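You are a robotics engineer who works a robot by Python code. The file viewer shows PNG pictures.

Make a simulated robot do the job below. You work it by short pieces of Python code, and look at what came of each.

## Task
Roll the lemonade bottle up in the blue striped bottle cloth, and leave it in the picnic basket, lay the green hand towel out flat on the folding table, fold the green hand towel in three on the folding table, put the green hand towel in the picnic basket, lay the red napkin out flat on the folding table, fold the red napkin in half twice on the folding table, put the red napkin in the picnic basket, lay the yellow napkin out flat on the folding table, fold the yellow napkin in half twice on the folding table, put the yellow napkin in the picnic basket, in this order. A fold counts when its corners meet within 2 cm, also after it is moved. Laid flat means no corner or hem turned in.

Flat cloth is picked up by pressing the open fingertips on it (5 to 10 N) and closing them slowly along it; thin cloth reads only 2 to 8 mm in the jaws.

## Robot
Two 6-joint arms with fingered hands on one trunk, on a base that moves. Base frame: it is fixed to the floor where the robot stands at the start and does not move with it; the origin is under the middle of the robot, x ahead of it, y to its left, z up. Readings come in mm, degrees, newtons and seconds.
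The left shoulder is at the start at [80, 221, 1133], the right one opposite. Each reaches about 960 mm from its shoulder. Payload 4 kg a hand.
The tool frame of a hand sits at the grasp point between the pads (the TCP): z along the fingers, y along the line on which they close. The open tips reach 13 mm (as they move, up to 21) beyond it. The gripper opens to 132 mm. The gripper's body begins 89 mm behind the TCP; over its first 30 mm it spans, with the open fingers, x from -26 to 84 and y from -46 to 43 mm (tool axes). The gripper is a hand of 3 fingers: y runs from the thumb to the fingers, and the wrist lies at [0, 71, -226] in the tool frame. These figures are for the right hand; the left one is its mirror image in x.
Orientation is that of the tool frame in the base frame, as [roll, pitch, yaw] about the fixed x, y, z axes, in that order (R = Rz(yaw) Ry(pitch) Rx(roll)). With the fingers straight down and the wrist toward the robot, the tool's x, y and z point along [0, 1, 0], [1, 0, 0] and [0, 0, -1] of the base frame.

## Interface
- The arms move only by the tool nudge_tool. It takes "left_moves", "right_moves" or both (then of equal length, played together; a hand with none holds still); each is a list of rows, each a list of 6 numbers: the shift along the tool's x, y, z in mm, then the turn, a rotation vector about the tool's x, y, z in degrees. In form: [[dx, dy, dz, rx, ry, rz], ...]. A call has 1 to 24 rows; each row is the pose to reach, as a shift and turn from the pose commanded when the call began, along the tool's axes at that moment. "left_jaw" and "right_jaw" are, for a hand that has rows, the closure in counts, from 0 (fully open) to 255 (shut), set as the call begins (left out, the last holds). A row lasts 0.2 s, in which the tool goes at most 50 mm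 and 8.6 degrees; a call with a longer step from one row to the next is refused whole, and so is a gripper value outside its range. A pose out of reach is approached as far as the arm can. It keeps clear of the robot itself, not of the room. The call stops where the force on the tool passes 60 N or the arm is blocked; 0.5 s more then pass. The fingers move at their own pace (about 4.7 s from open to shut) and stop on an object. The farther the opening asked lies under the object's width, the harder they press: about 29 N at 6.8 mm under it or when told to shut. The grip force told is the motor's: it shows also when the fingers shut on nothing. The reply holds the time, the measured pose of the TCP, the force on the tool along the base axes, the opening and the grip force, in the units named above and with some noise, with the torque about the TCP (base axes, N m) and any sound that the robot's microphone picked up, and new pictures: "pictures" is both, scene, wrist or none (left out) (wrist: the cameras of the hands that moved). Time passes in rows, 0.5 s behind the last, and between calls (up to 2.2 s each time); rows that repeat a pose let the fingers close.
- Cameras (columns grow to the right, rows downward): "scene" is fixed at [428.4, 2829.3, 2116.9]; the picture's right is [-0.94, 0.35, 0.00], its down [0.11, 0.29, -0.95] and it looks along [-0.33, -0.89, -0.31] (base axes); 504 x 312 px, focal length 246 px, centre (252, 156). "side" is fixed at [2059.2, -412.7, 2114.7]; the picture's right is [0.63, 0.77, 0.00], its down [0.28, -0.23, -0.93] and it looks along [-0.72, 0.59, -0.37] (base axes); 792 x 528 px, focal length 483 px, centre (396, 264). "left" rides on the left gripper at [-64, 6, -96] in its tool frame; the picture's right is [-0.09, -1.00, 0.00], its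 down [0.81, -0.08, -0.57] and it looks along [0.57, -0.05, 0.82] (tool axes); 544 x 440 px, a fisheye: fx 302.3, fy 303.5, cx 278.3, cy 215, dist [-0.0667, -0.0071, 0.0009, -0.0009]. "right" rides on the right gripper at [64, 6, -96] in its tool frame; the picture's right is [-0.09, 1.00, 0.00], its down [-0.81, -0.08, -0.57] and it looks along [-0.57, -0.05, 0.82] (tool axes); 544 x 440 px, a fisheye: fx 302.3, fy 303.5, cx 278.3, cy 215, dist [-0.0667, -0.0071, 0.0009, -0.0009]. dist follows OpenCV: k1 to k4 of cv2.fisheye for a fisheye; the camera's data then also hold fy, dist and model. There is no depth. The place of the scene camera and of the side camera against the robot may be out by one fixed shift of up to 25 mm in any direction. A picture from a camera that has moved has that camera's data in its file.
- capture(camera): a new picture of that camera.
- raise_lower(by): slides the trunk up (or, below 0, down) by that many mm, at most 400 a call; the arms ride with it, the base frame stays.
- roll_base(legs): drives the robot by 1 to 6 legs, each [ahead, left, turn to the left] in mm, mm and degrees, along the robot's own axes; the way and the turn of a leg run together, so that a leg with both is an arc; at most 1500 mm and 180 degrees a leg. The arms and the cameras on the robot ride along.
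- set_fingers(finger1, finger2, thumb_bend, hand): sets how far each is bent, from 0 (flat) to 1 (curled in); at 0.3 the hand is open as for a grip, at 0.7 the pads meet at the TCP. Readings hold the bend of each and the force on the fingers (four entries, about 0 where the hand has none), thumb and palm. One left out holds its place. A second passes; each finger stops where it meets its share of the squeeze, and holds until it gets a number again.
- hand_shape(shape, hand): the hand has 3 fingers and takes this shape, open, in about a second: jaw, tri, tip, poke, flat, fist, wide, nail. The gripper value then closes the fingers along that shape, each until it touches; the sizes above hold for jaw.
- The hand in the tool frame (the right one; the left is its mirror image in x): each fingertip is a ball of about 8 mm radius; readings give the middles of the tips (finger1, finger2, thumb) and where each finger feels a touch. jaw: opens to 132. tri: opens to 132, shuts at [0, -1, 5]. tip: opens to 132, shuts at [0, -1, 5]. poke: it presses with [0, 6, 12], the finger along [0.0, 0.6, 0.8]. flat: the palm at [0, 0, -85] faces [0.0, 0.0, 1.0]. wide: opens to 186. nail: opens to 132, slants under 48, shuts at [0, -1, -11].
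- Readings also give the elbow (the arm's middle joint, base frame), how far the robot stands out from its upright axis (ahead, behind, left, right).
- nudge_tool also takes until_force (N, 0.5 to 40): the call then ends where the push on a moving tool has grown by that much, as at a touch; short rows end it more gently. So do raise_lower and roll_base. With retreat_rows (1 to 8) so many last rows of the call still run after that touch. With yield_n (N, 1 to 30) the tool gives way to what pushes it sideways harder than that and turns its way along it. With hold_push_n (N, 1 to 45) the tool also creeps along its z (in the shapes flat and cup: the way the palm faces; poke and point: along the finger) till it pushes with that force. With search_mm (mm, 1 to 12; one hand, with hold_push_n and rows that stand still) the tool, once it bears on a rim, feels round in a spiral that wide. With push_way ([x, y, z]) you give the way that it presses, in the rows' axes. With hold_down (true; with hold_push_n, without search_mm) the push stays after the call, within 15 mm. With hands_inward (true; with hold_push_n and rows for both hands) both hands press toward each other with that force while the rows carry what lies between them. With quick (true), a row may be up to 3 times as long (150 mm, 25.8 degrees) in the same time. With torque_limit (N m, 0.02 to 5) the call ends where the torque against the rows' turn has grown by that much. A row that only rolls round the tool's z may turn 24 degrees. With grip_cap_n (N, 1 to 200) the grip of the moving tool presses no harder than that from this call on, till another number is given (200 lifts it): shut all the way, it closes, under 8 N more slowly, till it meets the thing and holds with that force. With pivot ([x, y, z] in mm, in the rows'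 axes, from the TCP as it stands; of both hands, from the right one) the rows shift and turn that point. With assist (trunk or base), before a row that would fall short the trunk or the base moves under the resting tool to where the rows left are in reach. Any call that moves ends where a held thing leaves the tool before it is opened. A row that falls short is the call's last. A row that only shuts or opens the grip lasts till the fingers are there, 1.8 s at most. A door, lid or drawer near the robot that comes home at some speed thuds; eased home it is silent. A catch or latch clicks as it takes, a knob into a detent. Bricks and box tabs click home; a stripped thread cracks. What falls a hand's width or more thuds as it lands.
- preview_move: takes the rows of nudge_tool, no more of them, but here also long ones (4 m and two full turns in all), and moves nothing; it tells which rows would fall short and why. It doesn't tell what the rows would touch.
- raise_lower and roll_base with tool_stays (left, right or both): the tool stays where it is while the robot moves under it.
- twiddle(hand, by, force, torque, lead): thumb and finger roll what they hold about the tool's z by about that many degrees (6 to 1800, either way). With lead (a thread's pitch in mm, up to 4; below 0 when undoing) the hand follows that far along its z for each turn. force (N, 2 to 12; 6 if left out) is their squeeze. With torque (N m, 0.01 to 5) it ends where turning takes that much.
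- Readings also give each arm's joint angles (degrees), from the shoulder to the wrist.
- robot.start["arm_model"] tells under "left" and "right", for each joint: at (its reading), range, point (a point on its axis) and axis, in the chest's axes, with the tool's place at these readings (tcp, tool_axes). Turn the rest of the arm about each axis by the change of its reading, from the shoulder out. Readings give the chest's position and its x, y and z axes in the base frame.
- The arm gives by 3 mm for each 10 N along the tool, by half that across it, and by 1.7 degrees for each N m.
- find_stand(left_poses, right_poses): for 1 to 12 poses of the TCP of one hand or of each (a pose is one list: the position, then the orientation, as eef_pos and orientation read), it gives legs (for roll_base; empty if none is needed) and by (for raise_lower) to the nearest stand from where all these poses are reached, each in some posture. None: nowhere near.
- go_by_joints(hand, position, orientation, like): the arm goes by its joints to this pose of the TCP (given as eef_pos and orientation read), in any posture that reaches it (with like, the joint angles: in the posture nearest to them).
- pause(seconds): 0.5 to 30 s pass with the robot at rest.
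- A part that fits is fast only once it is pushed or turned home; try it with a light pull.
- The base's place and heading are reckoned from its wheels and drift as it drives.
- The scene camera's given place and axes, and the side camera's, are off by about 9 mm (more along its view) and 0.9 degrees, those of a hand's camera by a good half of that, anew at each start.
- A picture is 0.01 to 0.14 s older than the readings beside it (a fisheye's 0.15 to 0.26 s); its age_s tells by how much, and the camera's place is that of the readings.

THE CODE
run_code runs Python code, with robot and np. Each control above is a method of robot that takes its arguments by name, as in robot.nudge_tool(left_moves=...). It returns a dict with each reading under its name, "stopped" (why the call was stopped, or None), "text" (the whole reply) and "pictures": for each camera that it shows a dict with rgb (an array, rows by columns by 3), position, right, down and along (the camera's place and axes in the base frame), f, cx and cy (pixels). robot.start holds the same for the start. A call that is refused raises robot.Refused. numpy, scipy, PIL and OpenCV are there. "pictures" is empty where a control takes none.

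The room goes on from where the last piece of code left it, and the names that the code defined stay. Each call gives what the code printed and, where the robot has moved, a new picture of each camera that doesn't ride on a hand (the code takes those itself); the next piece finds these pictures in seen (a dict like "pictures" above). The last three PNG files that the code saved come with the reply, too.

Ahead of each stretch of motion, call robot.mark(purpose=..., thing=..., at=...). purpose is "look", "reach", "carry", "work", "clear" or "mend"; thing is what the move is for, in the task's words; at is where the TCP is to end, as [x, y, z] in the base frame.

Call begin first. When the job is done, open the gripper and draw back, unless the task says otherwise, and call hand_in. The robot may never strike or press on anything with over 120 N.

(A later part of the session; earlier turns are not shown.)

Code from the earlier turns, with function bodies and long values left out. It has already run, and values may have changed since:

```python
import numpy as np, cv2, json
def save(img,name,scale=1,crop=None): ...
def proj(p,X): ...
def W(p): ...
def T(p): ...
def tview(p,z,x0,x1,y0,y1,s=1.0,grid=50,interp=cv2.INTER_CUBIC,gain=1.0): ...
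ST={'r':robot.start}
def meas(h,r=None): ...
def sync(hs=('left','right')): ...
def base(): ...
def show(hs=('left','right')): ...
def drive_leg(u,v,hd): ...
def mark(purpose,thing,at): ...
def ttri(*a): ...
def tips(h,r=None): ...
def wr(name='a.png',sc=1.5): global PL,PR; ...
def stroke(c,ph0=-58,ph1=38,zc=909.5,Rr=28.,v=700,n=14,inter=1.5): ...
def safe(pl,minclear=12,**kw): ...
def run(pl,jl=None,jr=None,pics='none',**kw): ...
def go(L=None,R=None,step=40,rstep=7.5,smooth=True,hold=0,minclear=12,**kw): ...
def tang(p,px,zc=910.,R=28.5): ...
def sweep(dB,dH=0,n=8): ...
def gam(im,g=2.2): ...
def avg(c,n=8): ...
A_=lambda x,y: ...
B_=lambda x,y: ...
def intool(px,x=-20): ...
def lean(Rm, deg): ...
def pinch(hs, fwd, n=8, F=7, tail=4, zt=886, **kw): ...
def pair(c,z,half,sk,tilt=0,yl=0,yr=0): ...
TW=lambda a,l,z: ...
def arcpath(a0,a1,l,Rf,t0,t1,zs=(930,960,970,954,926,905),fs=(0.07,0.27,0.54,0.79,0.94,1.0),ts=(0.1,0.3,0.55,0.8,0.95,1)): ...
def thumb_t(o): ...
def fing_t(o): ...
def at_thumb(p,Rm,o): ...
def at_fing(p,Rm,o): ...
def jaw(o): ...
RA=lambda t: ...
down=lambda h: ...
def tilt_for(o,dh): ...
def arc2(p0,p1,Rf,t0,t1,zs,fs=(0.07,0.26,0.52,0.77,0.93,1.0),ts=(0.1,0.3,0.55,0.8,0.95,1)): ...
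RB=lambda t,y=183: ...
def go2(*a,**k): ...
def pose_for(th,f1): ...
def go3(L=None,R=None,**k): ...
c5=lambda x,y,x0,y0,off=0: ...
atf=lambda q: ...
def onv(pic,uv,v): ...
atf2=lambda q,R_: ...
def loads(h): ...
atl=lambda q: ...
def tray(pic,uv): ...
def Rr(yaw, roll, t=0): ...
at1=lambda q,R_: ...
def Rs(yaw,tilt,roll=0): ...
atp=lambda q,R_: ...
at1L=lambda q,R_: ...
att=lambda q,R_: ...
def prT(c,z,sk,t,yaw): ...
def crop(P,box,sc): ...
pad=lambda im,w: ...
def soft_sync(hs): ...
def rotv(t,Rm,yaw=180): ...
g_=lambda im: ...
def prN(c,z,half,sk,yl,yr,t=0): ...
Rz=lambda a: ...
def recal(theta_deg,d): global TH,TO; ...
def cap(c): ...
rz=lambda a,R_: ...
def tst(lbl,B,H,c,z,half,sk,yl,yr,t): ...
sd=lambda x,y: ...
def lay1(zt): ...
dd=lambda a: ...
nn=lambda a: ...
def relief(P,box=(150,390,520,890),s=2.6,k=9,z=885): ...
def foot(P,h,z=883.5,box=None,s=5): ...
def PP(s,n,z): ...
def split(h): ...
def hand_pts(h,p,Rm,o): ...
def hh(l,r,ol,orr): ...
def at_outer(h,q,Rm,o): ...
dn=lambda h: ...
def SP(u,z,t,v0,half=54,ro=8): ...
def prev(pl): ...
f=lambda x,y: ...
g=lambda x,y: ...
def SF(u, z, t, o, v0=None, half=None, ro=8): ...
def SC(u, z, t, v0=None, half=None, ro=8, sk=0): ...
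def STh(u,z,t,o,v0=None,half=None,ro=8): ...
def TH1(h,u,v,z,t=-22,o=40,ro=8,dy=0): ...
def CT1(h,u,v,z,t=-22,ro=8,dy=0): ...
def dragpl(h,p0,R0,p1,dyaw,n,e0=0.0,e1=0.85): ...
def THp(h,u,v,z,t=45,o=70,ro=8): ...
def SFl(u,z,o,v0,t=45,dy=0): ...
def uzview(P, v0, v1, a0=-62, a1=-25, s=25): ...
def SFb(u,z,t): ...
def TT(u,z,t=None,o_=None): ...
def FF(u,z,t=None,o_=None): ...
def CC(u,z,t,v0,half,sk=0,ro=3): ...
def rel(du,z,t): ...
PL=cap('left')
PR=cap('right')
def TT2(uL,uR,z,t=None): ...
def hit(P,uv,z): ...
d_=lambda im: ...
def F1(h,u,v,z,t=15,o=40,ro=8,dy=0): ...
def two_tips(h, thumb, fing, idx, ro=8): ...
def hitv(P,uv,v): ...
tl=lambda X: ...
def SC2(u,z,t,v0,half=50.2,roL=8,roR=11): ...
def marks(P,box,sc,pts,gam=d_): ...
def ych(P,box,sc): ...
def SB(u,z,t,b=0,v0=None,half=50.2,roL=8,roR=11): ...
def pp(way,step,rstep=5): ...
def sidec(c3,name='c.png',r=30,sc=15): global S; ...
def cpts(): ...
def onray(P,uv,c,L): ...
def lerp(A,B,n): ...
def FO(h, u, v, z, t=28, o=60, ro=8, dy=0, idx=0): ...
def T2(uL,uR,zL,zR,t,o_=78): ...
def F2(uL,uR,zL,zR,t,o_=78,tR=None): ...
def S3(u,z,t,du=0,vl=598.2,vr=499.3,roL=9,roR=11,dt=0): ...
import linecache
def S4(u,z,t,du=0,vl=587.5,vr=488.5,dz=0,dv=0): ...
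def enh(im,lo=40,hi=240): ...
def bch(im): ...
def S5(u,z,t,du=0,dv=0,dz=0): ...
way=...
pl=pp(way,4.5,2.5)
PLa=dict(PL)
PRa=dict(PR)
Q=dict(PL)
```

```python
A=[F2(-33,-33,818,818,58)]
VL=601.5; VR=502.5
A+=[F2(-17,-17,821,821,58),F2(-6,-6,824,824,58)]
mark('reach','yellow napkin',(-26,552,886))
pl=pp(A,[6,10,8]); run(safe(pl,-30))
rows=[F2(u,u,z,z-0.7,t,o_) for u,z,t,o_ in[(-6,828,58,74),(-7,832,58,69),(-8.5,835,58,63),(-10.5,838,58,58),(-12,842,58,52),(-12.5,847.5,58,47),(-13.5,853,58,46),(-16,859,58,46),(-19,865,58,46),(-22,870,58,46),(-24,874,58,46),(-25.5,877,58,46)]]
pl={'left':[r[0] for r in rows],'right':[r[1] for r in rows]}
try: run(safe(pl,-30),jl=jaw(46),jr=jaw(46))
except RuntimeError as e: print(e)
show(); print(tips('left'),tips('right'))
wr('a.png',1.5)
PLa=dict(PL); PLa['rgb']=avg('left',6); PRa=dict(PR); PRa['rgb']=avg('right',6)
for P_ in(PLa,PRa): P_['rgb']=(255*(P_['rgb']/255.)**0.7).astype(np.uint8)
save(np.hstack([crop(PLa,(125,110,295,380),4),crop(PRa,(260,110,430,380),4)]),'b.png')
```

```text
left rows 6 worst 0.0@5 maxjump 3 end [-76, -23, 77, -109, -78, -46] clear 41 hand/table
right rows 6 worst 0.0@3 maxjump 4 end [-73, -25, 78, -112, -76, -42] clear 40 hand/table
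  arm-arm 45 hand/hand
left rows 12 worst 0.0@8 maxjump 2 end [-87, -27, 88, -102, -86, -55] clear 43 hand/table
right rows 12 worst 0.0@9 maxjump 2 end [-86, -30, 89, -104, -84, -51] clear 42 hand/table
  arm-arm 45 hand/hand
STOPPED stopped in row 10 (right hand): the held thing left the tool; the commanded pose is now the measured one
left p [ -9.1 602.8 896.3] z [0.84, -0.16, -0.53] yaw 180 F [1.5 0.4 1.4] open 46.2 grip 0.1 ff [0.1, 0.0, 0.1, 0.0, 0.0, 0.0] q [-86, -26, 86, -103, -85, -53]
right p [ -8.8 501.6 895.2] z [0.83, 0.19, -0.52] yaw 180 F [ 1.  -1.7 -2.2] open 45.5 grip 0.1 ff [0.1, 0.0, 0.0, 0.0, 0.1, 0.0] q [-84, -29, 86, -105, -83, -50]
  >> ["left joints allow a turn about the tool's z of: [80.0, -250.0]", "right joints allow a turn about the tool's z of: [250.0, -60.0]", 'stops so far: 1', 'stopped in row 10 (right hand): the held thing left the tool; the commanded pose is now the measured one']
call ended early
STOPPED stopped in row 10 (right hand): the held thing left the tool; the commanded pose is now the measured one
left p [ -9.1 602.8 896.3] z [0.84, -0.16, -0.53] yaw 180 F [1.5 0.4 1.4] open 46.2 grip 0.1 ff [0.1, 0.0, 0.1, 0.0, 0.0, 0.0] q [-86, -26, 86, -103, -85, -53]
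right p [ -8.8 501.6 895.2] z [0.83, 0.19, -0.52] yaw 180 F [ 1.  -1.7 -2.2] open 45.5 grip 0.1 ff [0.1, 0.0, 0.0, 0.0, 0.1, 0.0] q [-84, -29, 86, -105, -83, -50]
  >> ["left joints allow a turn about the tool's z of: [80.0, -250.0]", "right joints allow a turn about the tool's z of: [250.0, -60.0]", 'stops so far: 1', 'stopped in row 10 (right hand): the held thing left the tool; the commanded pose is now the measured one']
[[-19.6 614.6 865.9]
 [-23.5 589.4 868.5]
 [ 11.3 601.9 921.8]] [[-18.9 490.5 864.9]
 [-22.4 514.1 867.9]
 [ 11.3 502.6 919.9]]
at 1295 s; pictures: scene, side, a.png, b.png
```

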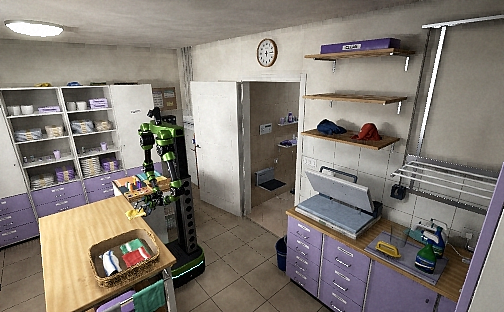

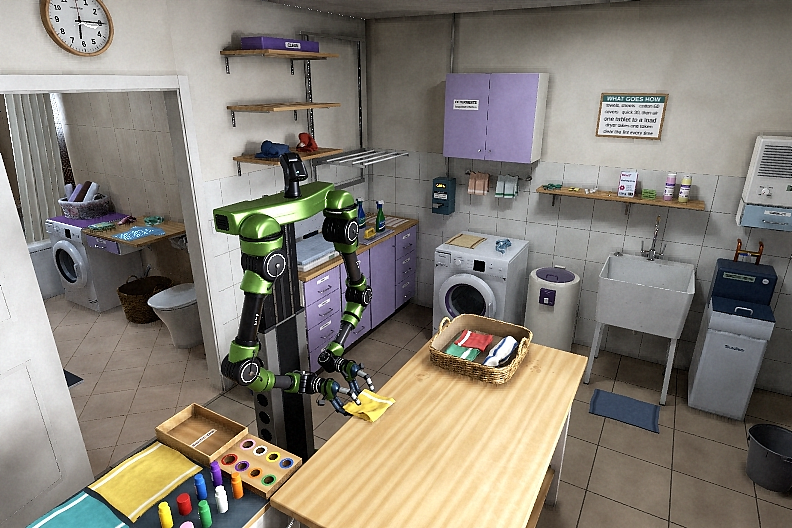

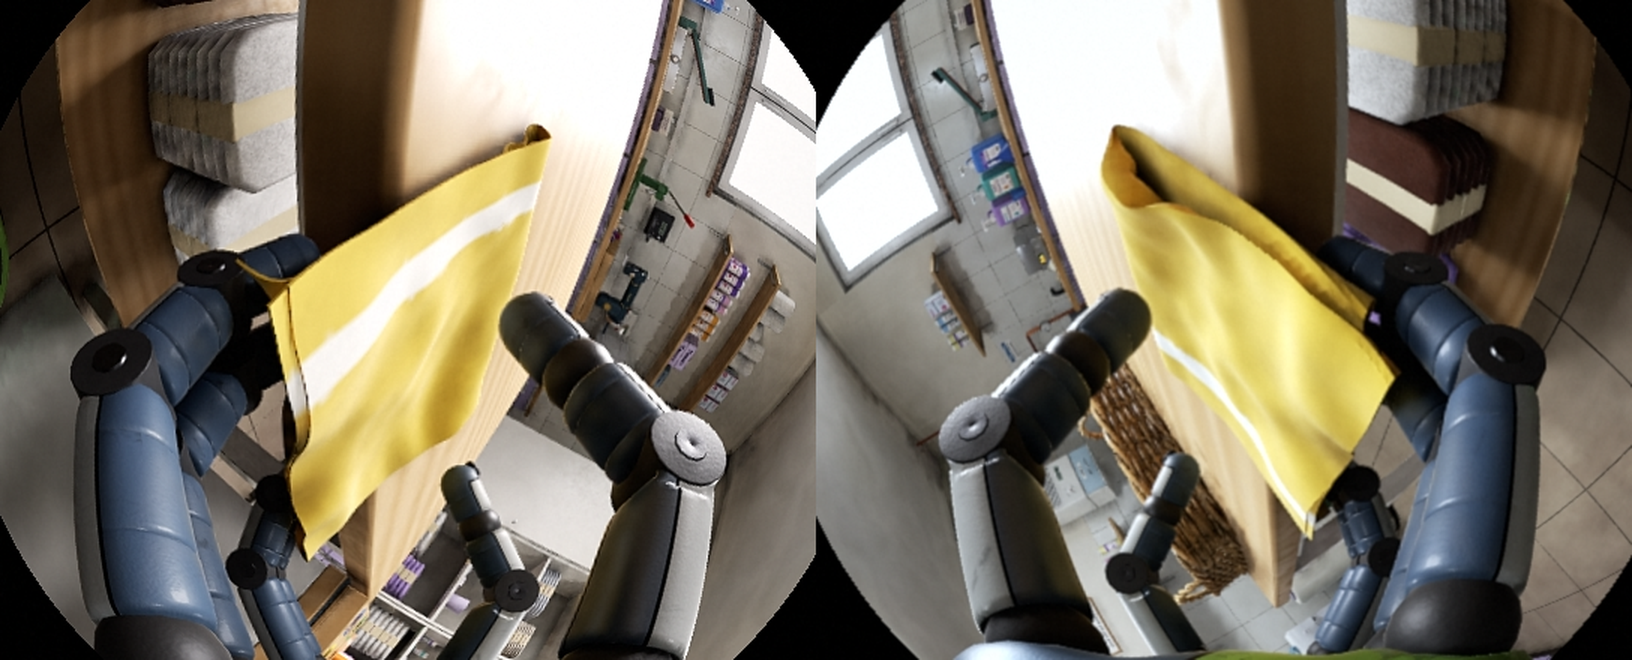

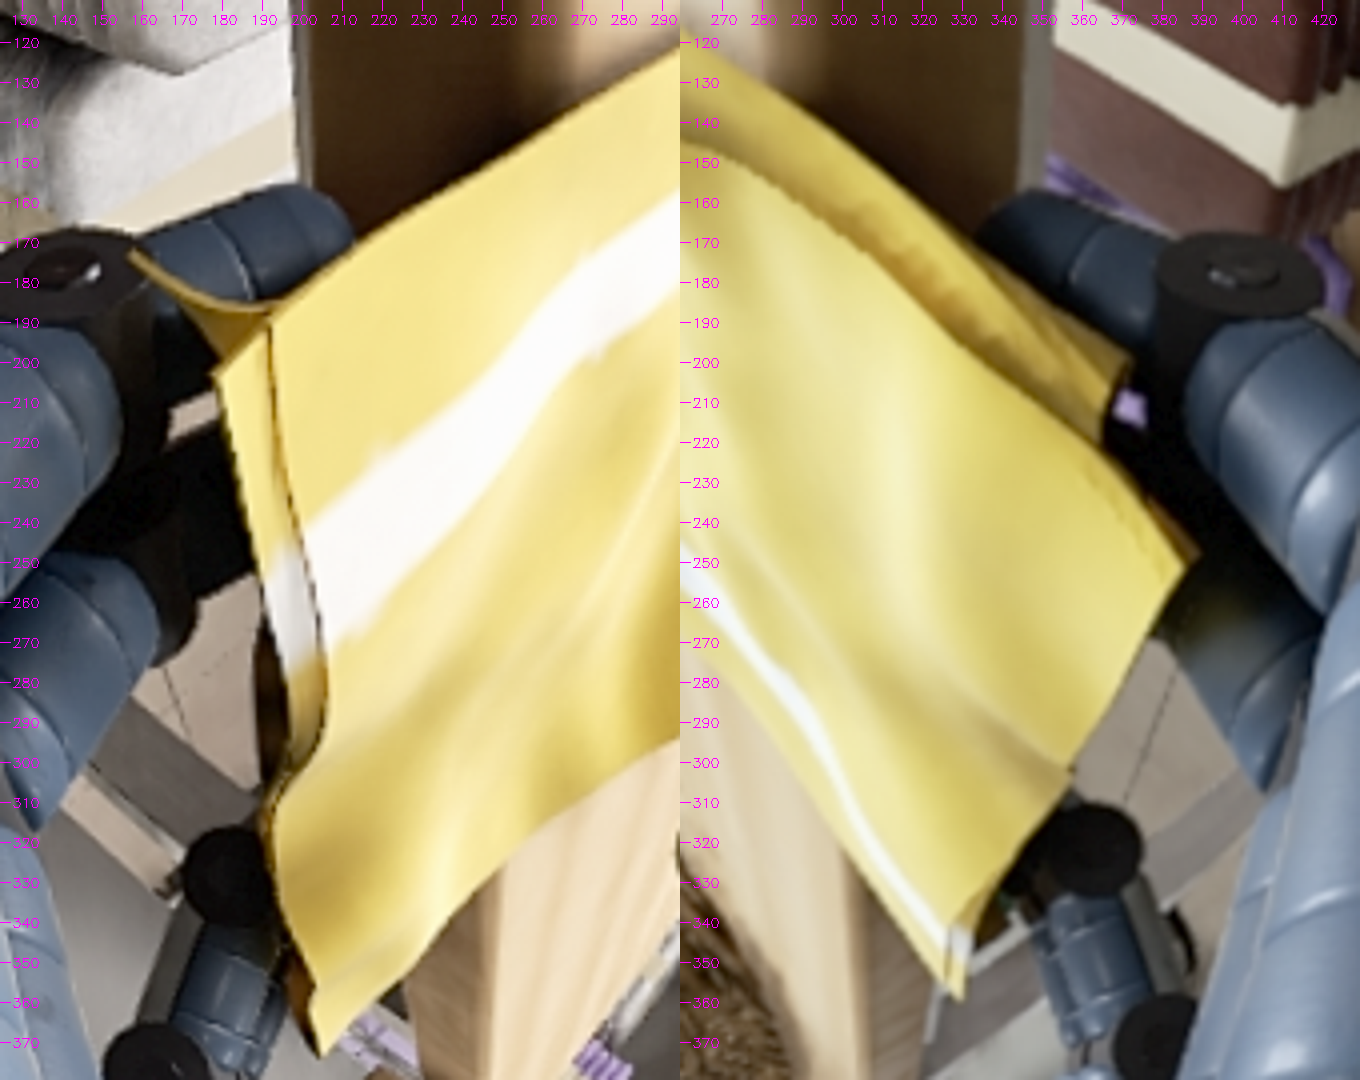

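```python
print('Fup',ttri((PL,(178,202)),(PR,(330,359.5))),'Tup',ttri((PL,(192,188)),(PR,(326.5,356))),'upfold',ttri((PL,(204.5,374)),(PR,(388,249))))
print('Flow',[hitv(PL,(157,173),v) for v in(624,627)],'lowfold',[hitv(PR,(372,200),v) for v in(476,479,482)])
A=[F2(-23,-22.5,872,871,58,46),F2(-24.5,-24,877,876,58,46)]
run(safe(pp(A,4.5),-30)); print(tips('left'),tips('right'))
wr('a.png',1.5)
PLa=dict(PL); PLa['rgb']=avg('left',6); PRa=dict(PR); PRa['rgb']=avg('right',6)
for P_ in(PLa,PRa): P_['rgb']=(255*(P_['rgb']/255.)**0.6).astype(np.uint8)
save(np.hstack([crop(PLa,(125,110,295,380),4),crop(PRa,(260,110,430,380),4)]),'b.png')
```

```text
Fup (array([-46.4, 628.5, 887.5]), array([0.8, 0.8])) Tup (array([-41.8, 630.4, 887.7]), array([0.2, 0.2])) upfold (array([-57. , 483.5, 886.3]), array([0., 0.]))
Flow [array([-39. , 624. , 866.7]), array([-41.3, 627. , 870.3])] lowfold [array([-44.7, 476. , 882.4]), array([-42.8, 479. , 879.9]), array([-40.8, 482. , 877.3])]
left rows 3 worst 0.0@0 maxjump 1 end [-87, -27, 88, -102, -85, -55] clear 80 hand/table
right rows 3 worst 0.0@2 maxjump 1 end [-85, -30, 89, -104, -83, -51] clear 78 hand/table
  arm-arm 45 hand/hand
[[-23.3 613.8 875. ]
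 [-27.3 588.5 877.6]
 [  7.7 601.  930.7]] [[-22.  490.1 874.1]
 [-25.6 513.7 877.1]
 [  8.2 502.3 929.1]]
at 1297 s; pictures: scene, side, a.png, b.png
```

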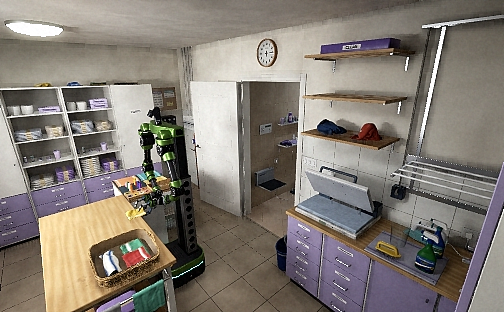

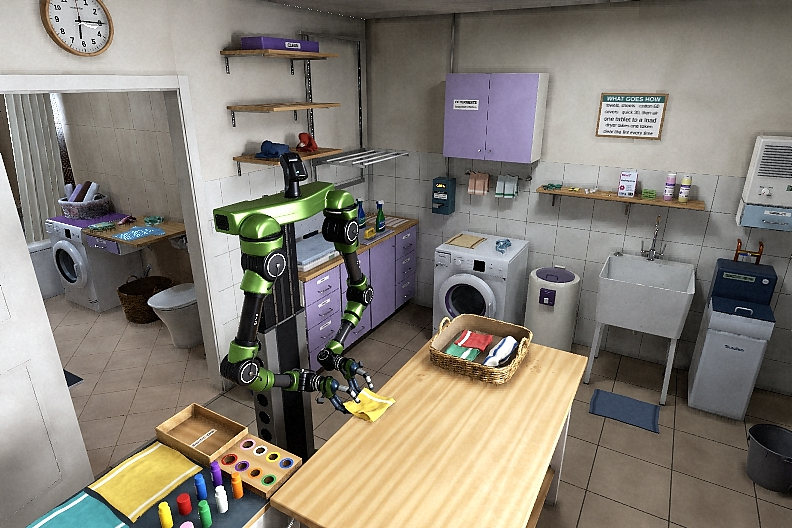

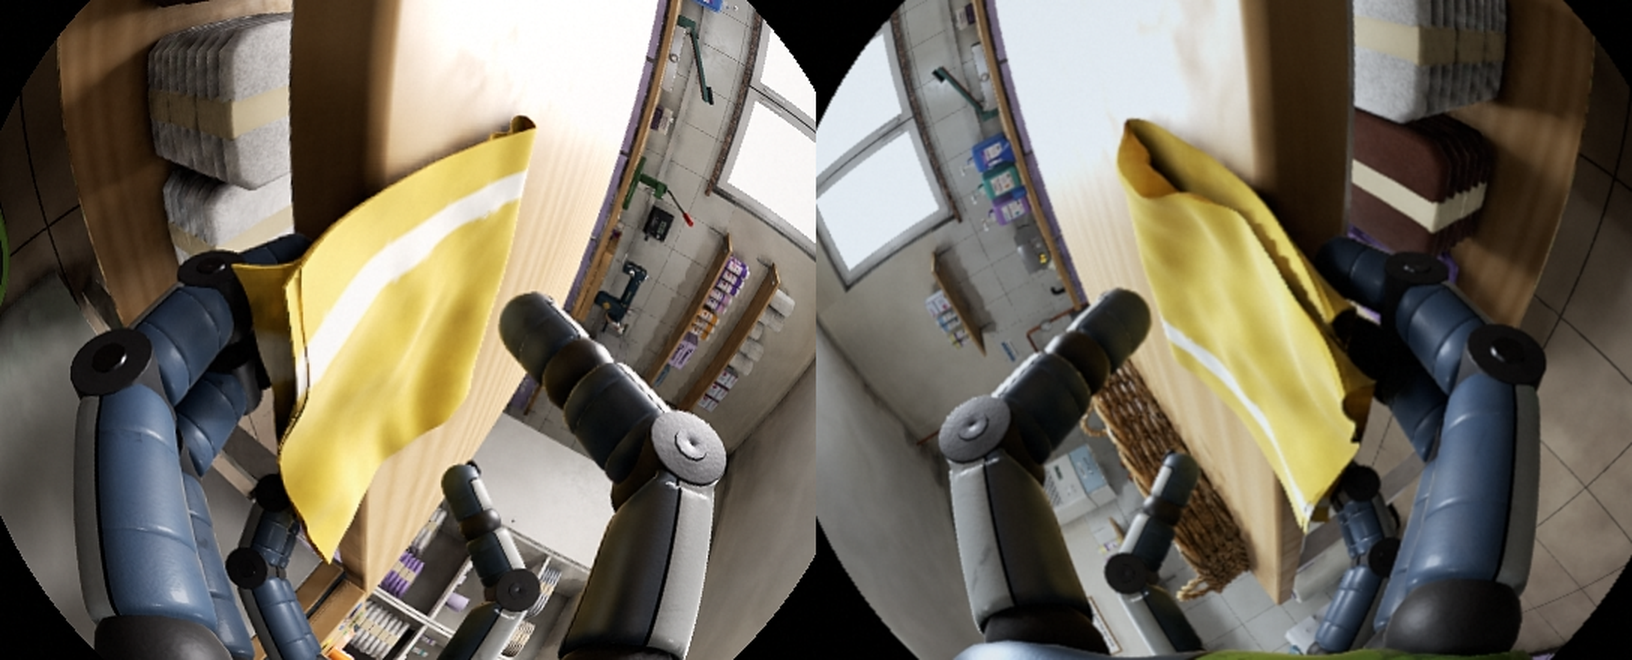

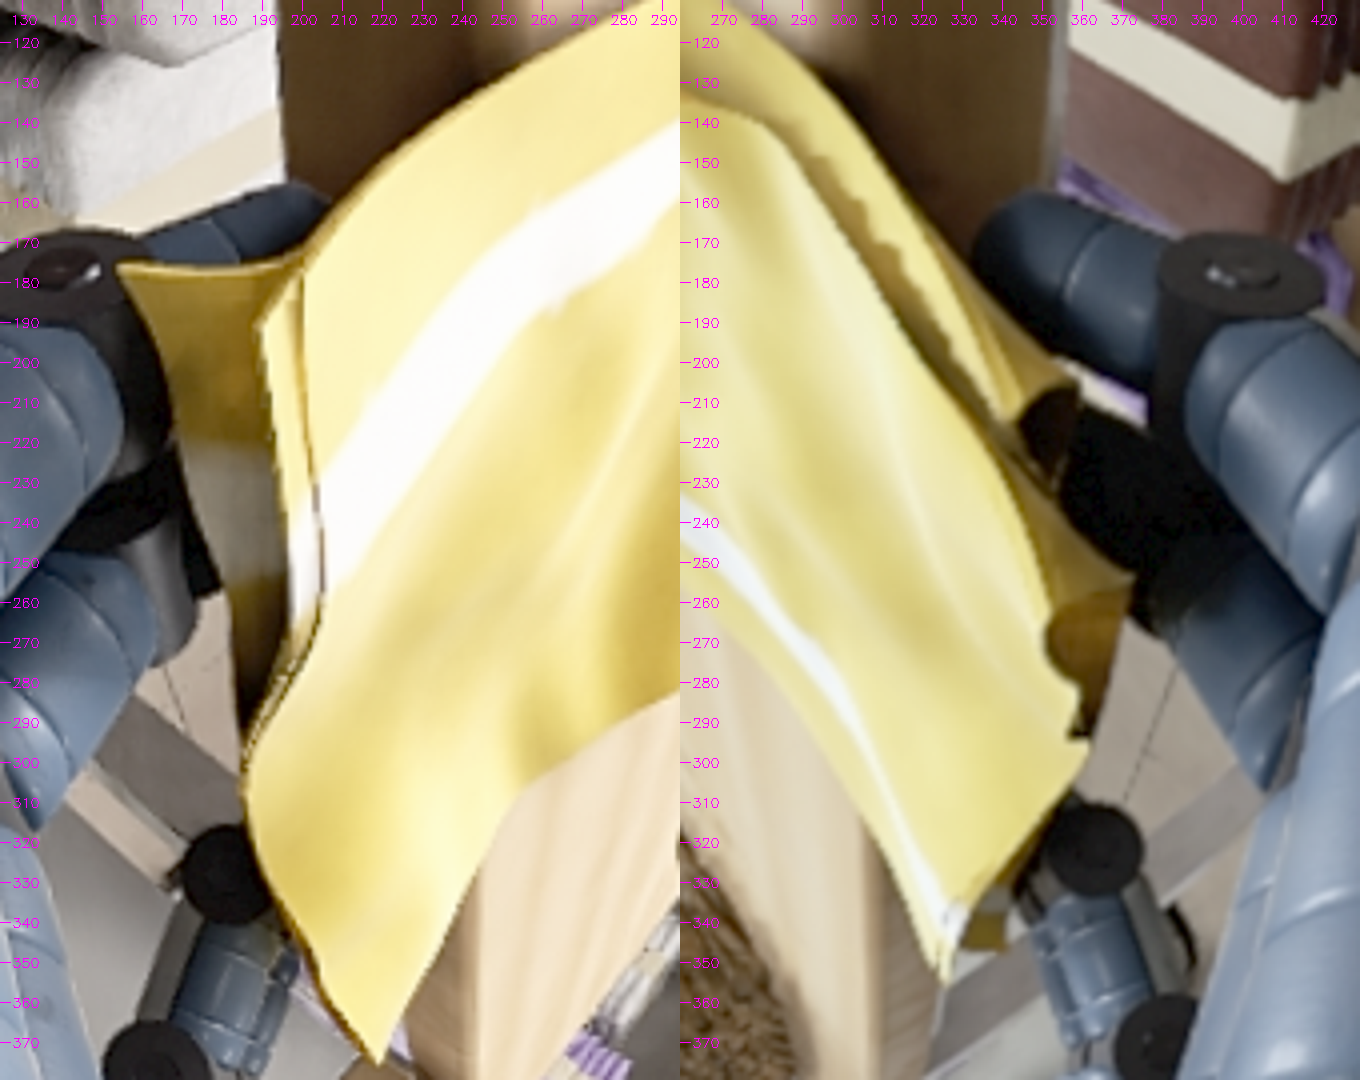

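```python
n=8; rows=[]
for i in range(n+4):
    s=min(1,(i+1)/n); rows.append(F2(-24.5,-24,877+1.5*s,876+2*s,58,max(-5,46-5.7*(i+1)+2)))
pl={'left':[r[0] for r in rows],'right':[r[1] for r in rows]}
try: run(safe(pl,-30),jl=255,jr=255)
except RuntimeError as e: print(e)
show(); print(cpts())
wr('a.png',1.5)
PLa=dict(PL); PLa['rgb']=avg('left',6); PRa=dict(PR); PRa['rgb']=avg('right',6)
for P_ in(PLa,PRa): P_['rgb']=(255*(P_['rgb']/255.)**0.6).astype(np.uint8)
save(np.hstack([crop(PLa,(215,130,345,390),4),crop(PRa,(215,130,345,390),4)]),'b.png')
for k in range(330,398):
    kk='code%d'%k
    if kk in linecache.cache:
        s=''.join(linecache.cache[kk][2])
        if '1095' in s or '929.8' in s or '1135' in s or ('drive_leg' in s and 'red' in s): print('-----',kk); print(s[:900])
```

```text
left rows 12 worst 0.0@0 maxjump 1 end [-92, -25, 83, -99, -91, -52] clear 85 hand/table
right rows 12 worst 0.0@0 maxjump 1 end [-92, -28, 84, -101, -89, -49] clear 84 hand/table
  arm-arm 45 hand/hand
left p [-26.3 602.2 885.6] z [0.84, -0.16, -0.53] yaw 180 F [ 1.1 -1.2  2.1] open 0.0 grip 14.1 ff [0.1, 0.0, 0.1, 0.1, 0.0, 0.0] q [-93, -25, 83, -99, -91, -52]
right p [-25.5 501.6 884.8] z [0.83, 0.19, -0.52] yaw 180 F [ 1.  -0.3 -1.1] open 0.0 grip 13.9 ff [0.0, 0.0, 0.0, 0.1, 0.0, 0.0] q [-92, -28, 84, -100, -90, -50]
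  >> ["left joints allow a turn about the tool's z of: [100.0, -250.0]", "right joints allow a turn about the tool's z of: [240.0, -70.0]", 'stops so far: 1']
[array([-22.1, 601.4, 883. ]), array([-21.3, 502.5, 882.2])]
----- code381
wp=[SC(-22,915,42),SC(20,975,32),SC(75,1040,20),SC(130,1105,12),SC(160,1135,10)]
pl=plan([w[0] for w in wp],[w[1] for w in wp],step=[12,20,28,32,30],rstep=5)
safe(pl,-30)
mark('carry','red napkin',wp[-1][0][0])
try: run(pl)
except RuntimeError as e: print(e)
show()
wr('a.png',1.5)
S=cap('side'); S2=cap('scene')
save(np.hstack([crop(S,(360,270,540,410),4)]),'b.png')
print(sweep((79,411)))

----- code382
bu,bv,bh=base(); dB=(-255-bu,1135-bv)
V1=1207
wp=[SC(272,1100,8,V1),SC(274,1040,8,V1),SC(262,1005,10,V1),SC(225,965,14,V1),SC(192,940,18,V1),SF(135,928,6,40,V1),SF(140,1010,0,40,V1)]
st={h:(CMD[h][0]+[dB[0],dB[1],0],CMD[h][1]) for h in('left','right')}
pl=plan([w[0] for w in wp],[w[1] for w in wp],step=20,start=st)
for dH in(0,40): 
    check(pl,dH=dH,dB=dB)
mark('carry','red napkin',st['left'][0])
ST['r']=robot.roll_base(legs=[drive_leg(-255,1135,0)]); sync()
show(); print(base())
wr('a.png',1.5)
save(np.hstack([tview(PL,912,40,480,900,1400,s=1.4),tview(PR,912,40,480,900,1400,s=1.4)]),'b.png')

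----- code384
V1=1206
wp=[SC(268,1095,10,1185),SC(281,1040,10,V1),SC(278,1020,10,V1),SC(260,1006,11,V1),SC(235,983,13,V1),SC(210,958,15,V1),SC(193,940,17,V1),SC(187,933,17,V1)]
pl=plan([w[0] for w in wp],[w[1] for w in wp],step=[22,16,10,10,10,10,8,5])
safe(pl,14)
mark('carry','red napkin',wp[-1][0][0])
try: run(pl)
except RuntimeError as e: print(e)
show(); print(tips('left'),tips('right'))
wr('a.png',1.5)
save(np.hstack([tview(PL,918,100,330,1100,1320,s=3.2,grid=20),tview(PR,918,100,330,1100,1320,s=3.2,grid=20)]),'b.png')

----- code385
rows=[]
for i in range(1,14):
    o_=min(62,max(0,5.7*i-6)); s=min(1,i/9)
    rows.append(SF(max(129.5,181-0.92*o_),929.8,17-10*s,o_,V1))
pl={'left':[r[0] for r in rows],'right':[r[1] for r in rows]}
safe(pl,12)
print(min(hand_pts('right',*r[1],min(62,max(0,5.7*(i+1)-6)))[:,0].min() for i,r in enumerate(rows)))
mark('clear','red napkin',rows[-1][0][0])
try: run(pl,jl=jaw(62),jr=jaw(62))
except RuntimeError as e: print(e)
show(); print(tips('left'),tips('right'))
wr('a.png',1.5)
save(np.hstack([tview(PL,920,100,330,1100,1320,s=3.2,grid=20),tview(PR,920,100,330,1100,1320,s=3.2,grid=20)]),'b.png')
at 1299 s; pictures: scene, side, a.png, b.png
```

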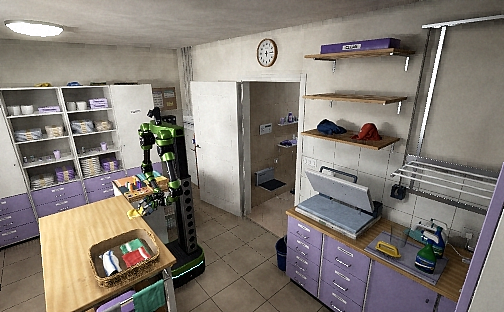

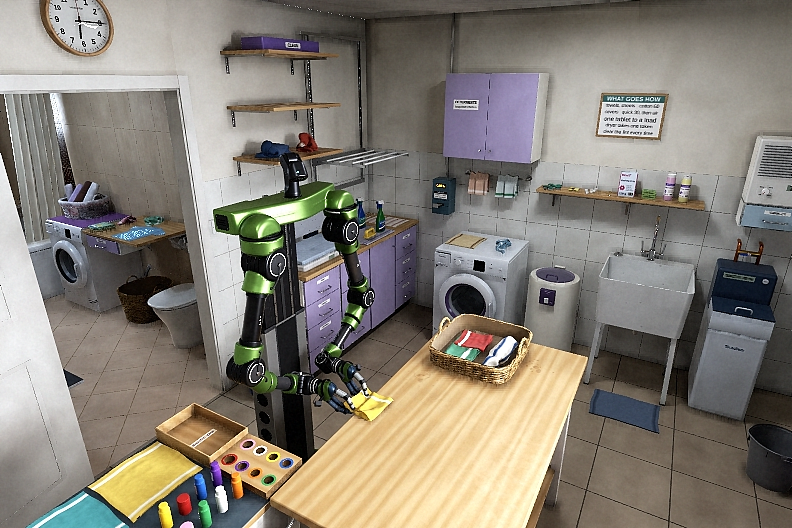

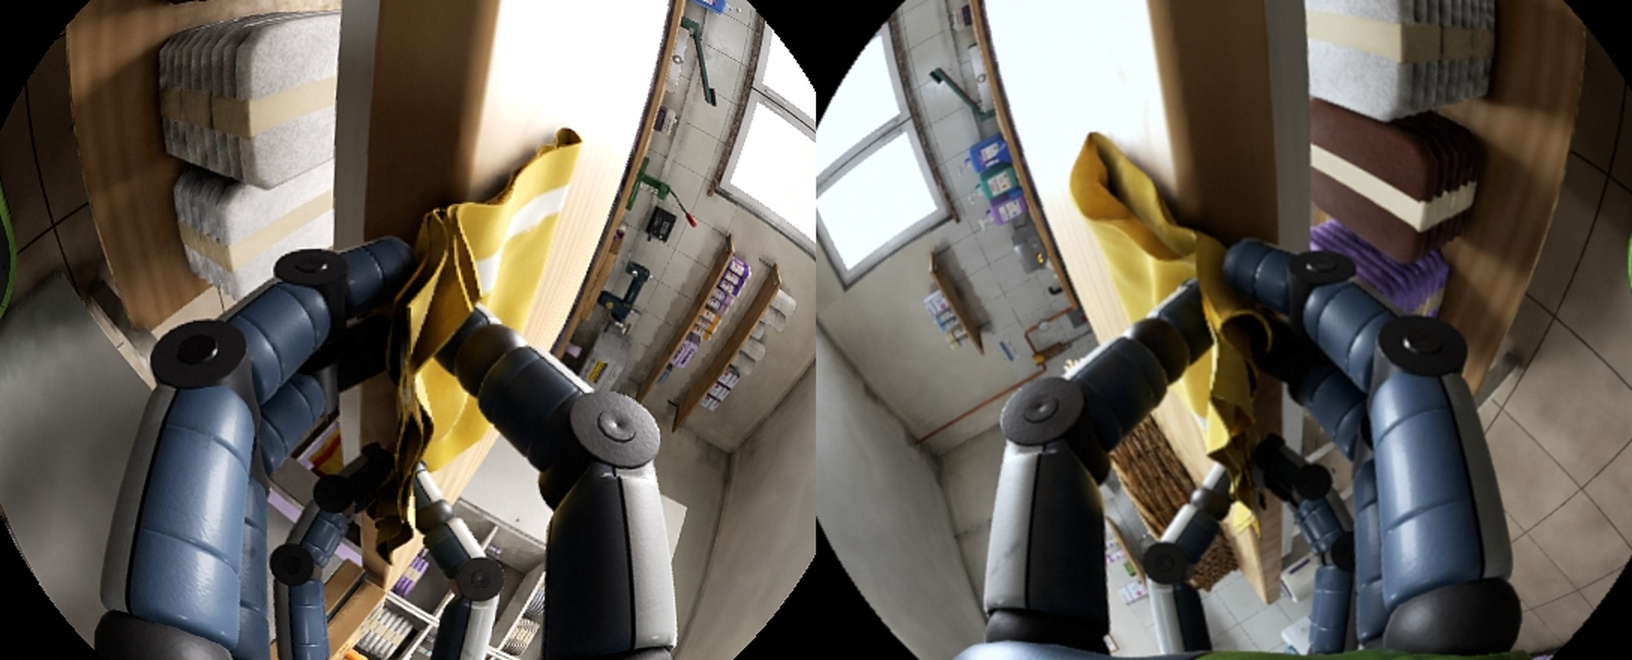

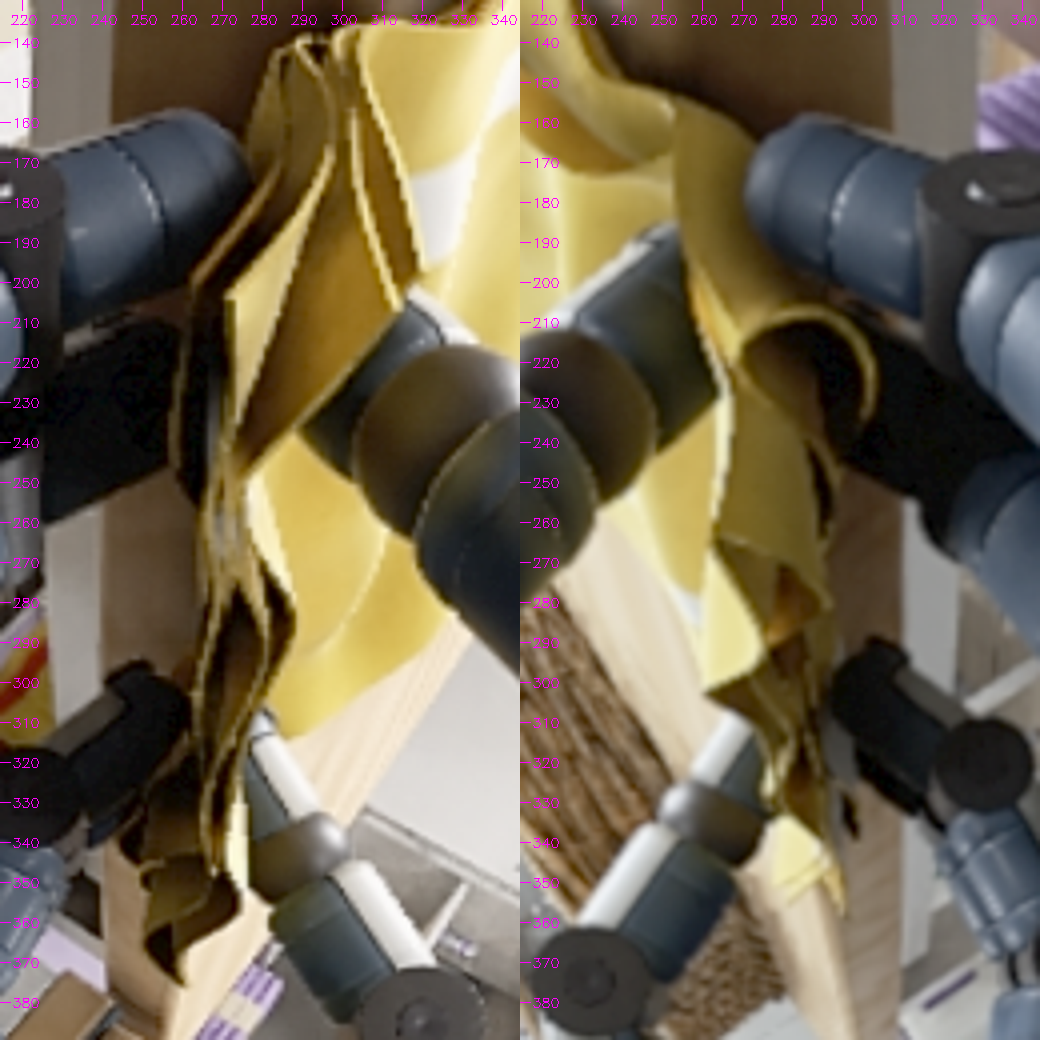

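```python
cL,cR=cpts(); RL=meas('left')[1]; RR_=meas('right')[1]
for n_,a_,b_ in(('Tlow',(262,201),(298.5,338)),('Flow',(271,203),(295.5,358)),('Fup',(314,207),(280,356))):
    X=ttri((PL,a_),(PR,b_)); print(n_,X,np.round(RL.T@(X[0]-cL),1))
for n_,a_,b_ in(('lowfold',(246,343),(290,208)),('upfold',(259,375),(263,265))):
    X=ttri((PL,a_),(PR,b_)); print(n_,X,np.round(RR_.T@(X[0]-cR),1))
def S6(u,z,t,v0=552,du=0,dz=0): return S4(u,z,t,du,v0+49.5,v0-49.5,dz)
way=[S6(-16,915,50),S6(20,975,36),S6(75,1040,22),S6(130,1105,13),S6(160,1135,10)]
pl=pp(way,[12,20,28,32,30],5); safe(pl,-30)
mark('carry','yellow napkin',(160,552,1140))
run(pl); show()
wr('a.png',1.5); sidec((160,550,1070),'c.png',r=35,sc=12)
print(sweep((71,505)))
```

```text
Tlow (array([-38.5, 616.8, 887.6]), array([0.5, 0.5])) [-12.7   4.8 -18.6]
Flow (array([-47.4, 627.3, 896.2]), array([0.7, 0.7])) [-21.1   2.2 -32.2]
Fup (array([-39.8, 625.8, 905.1]), array([0.1, 0.1])) [-19.9  -9.3 -30.3]
lowfold (array([-38.8, 489.1, 885.6]), array([0.9, 0.9])) [ 10.    6.4 -18.9]
upfold (array([-53.2, 488.8, 905.6]), array([0.5, 0.5])) [  5.9  -2.9 -41.3]
left rows 14 worst 0.0@13 maxjump 16 end [-26, 2, 130, -13, -84, -156] clear 90 hand/table
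right rows 14 worst 0.0@11 maxjump 18 end [-22, 1, 132, -9, -82, -158] clear 89 hand/table
  arm-arm 45 hand/hand
left p [ 158.9  602.  1140. ] z [0.17, -0.16, -0.97] yaw -180 F [ 0.5 -1.2  0.3] open 0.0 grip 14.0 ff [0.1, 0.0, 0.0, 0.0, 0.0, 0.0] q [-26, 2, 131, -13, -84, -156]
right p [ 158.7  502.4 1139.5] z [0.17, 0.19, -0.97] yaw -180 F [ 0.1  1.2 -1.6] open 0.0 grip 14.4 ff [0.0, 0.0, 0.0, 0.1, 0.0, 0.1] q [-22, 1, 132, -9, -83, -158]
  >> ["left joints allow a turn about the tool's z of: [10.0, -60.0]", "right joints allow a turn about the tool's z of: [60.0, -10.0]", 'stops so far: 1']
(np.float64(165.24906845247324), 'left elbow/basket')
at 1304 s; pictures: scene, side, a.png, c.png
```

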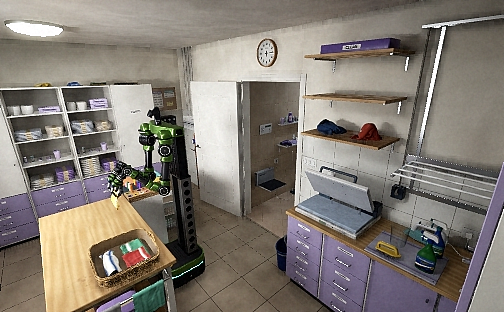

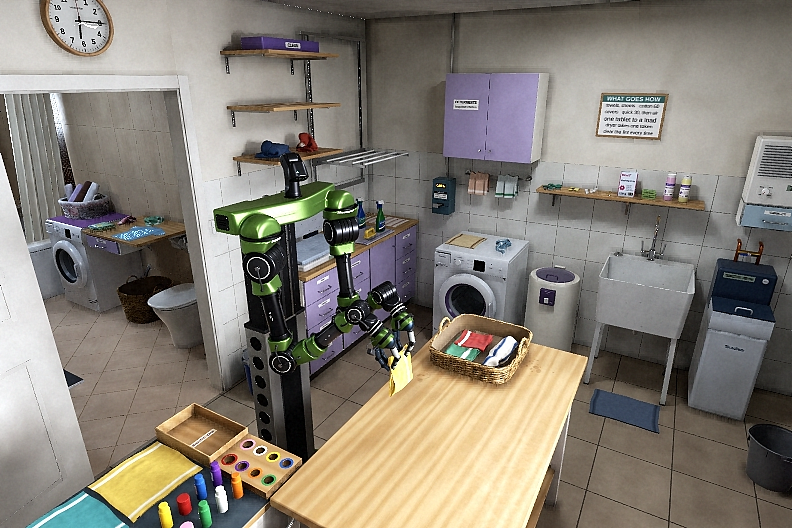

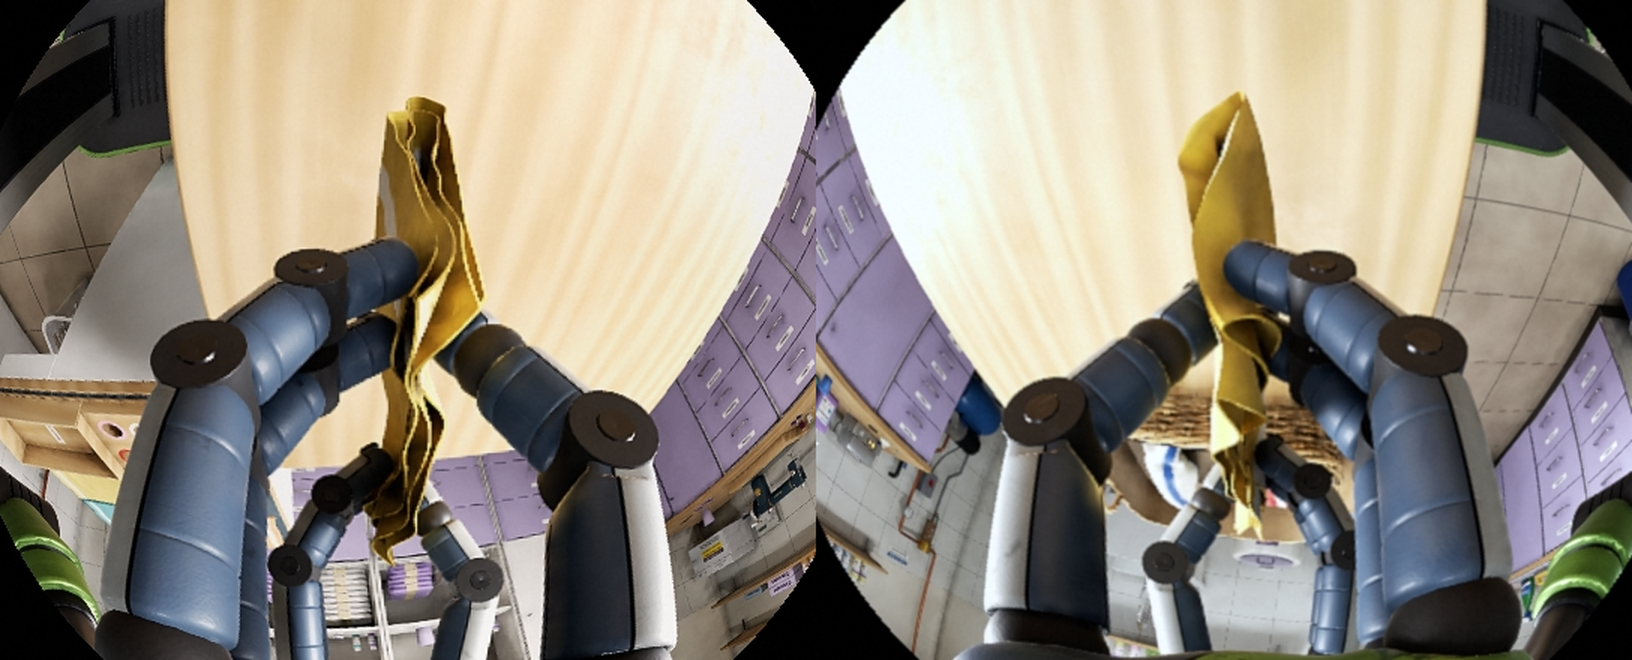

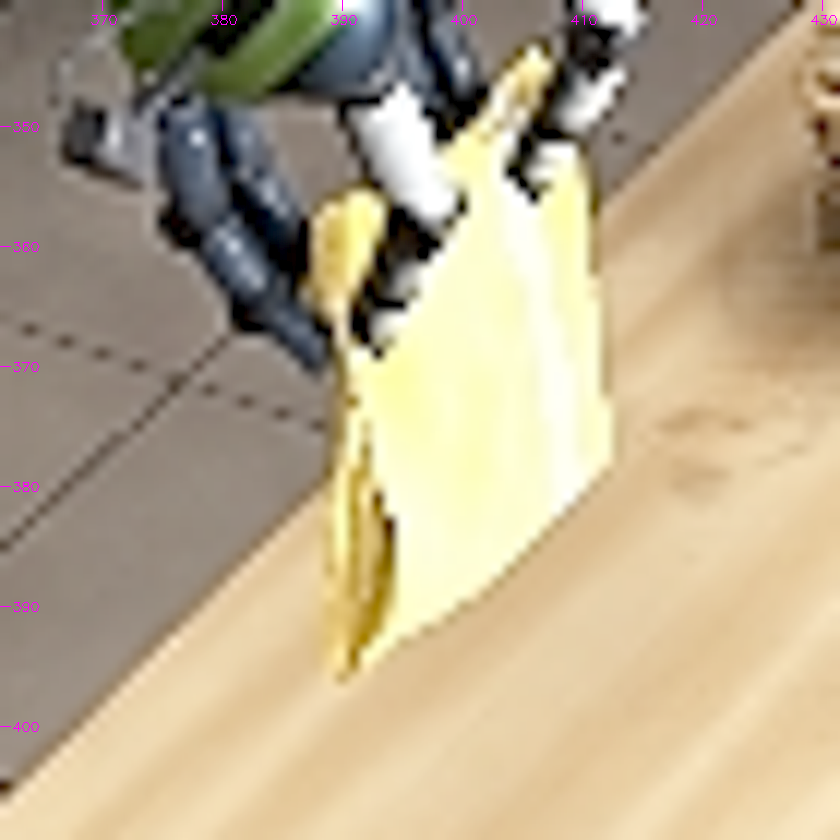

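```python
bu,bv,bh=base(); dB=(-255-bu,1058-bv)
mark('carry','yellow napkin',(231,1057,1140))
ST['r']=robot.roll_base(legs=[drive_leg(-255,1058,0)]); sync()
show(); print(base(),cpts())
wr('a.png',1.5)
save(np.hstack([tview(PL,914,40,480,880,1380,s=1.55),tview(PR,914,40,480,880,1380,s=1.55)]),'b.png')
```

```text
left p [ 232.5 1110.  1140. ] z [0.17, -0.15, -0.97] yaw -180 F [-0.  -2.1  0.4] open 0.0 grip 13.7 ff [0.0, 0.0, 0.1, 0.0, 0.0, 0.1] q [-26, 2, 131, -13, -84, -156]
right p [ 233.2 1010.  1139.3] z [0.17, 0.19, -0.97] yaw -179 F [ 0.6  1.8 -1.1] open 0.0 grip 13.9 ff [0.1, 0.0, 0.0, 0.2, 0.0, 0.1] q [-22, 1, 132, -9, -82, -158]
  >> ['stops so far: 1']
(np.float64(-252.9668203307444), np.float64(1066.7221042974404), np.float64(0.4699999999999953)) [array([ 233.4, 1109.2, 1135.1]), array([ 234.1, 1011. , 1134.5])]
at 1307 s; pictures: scene, side, a.png, b.png
```

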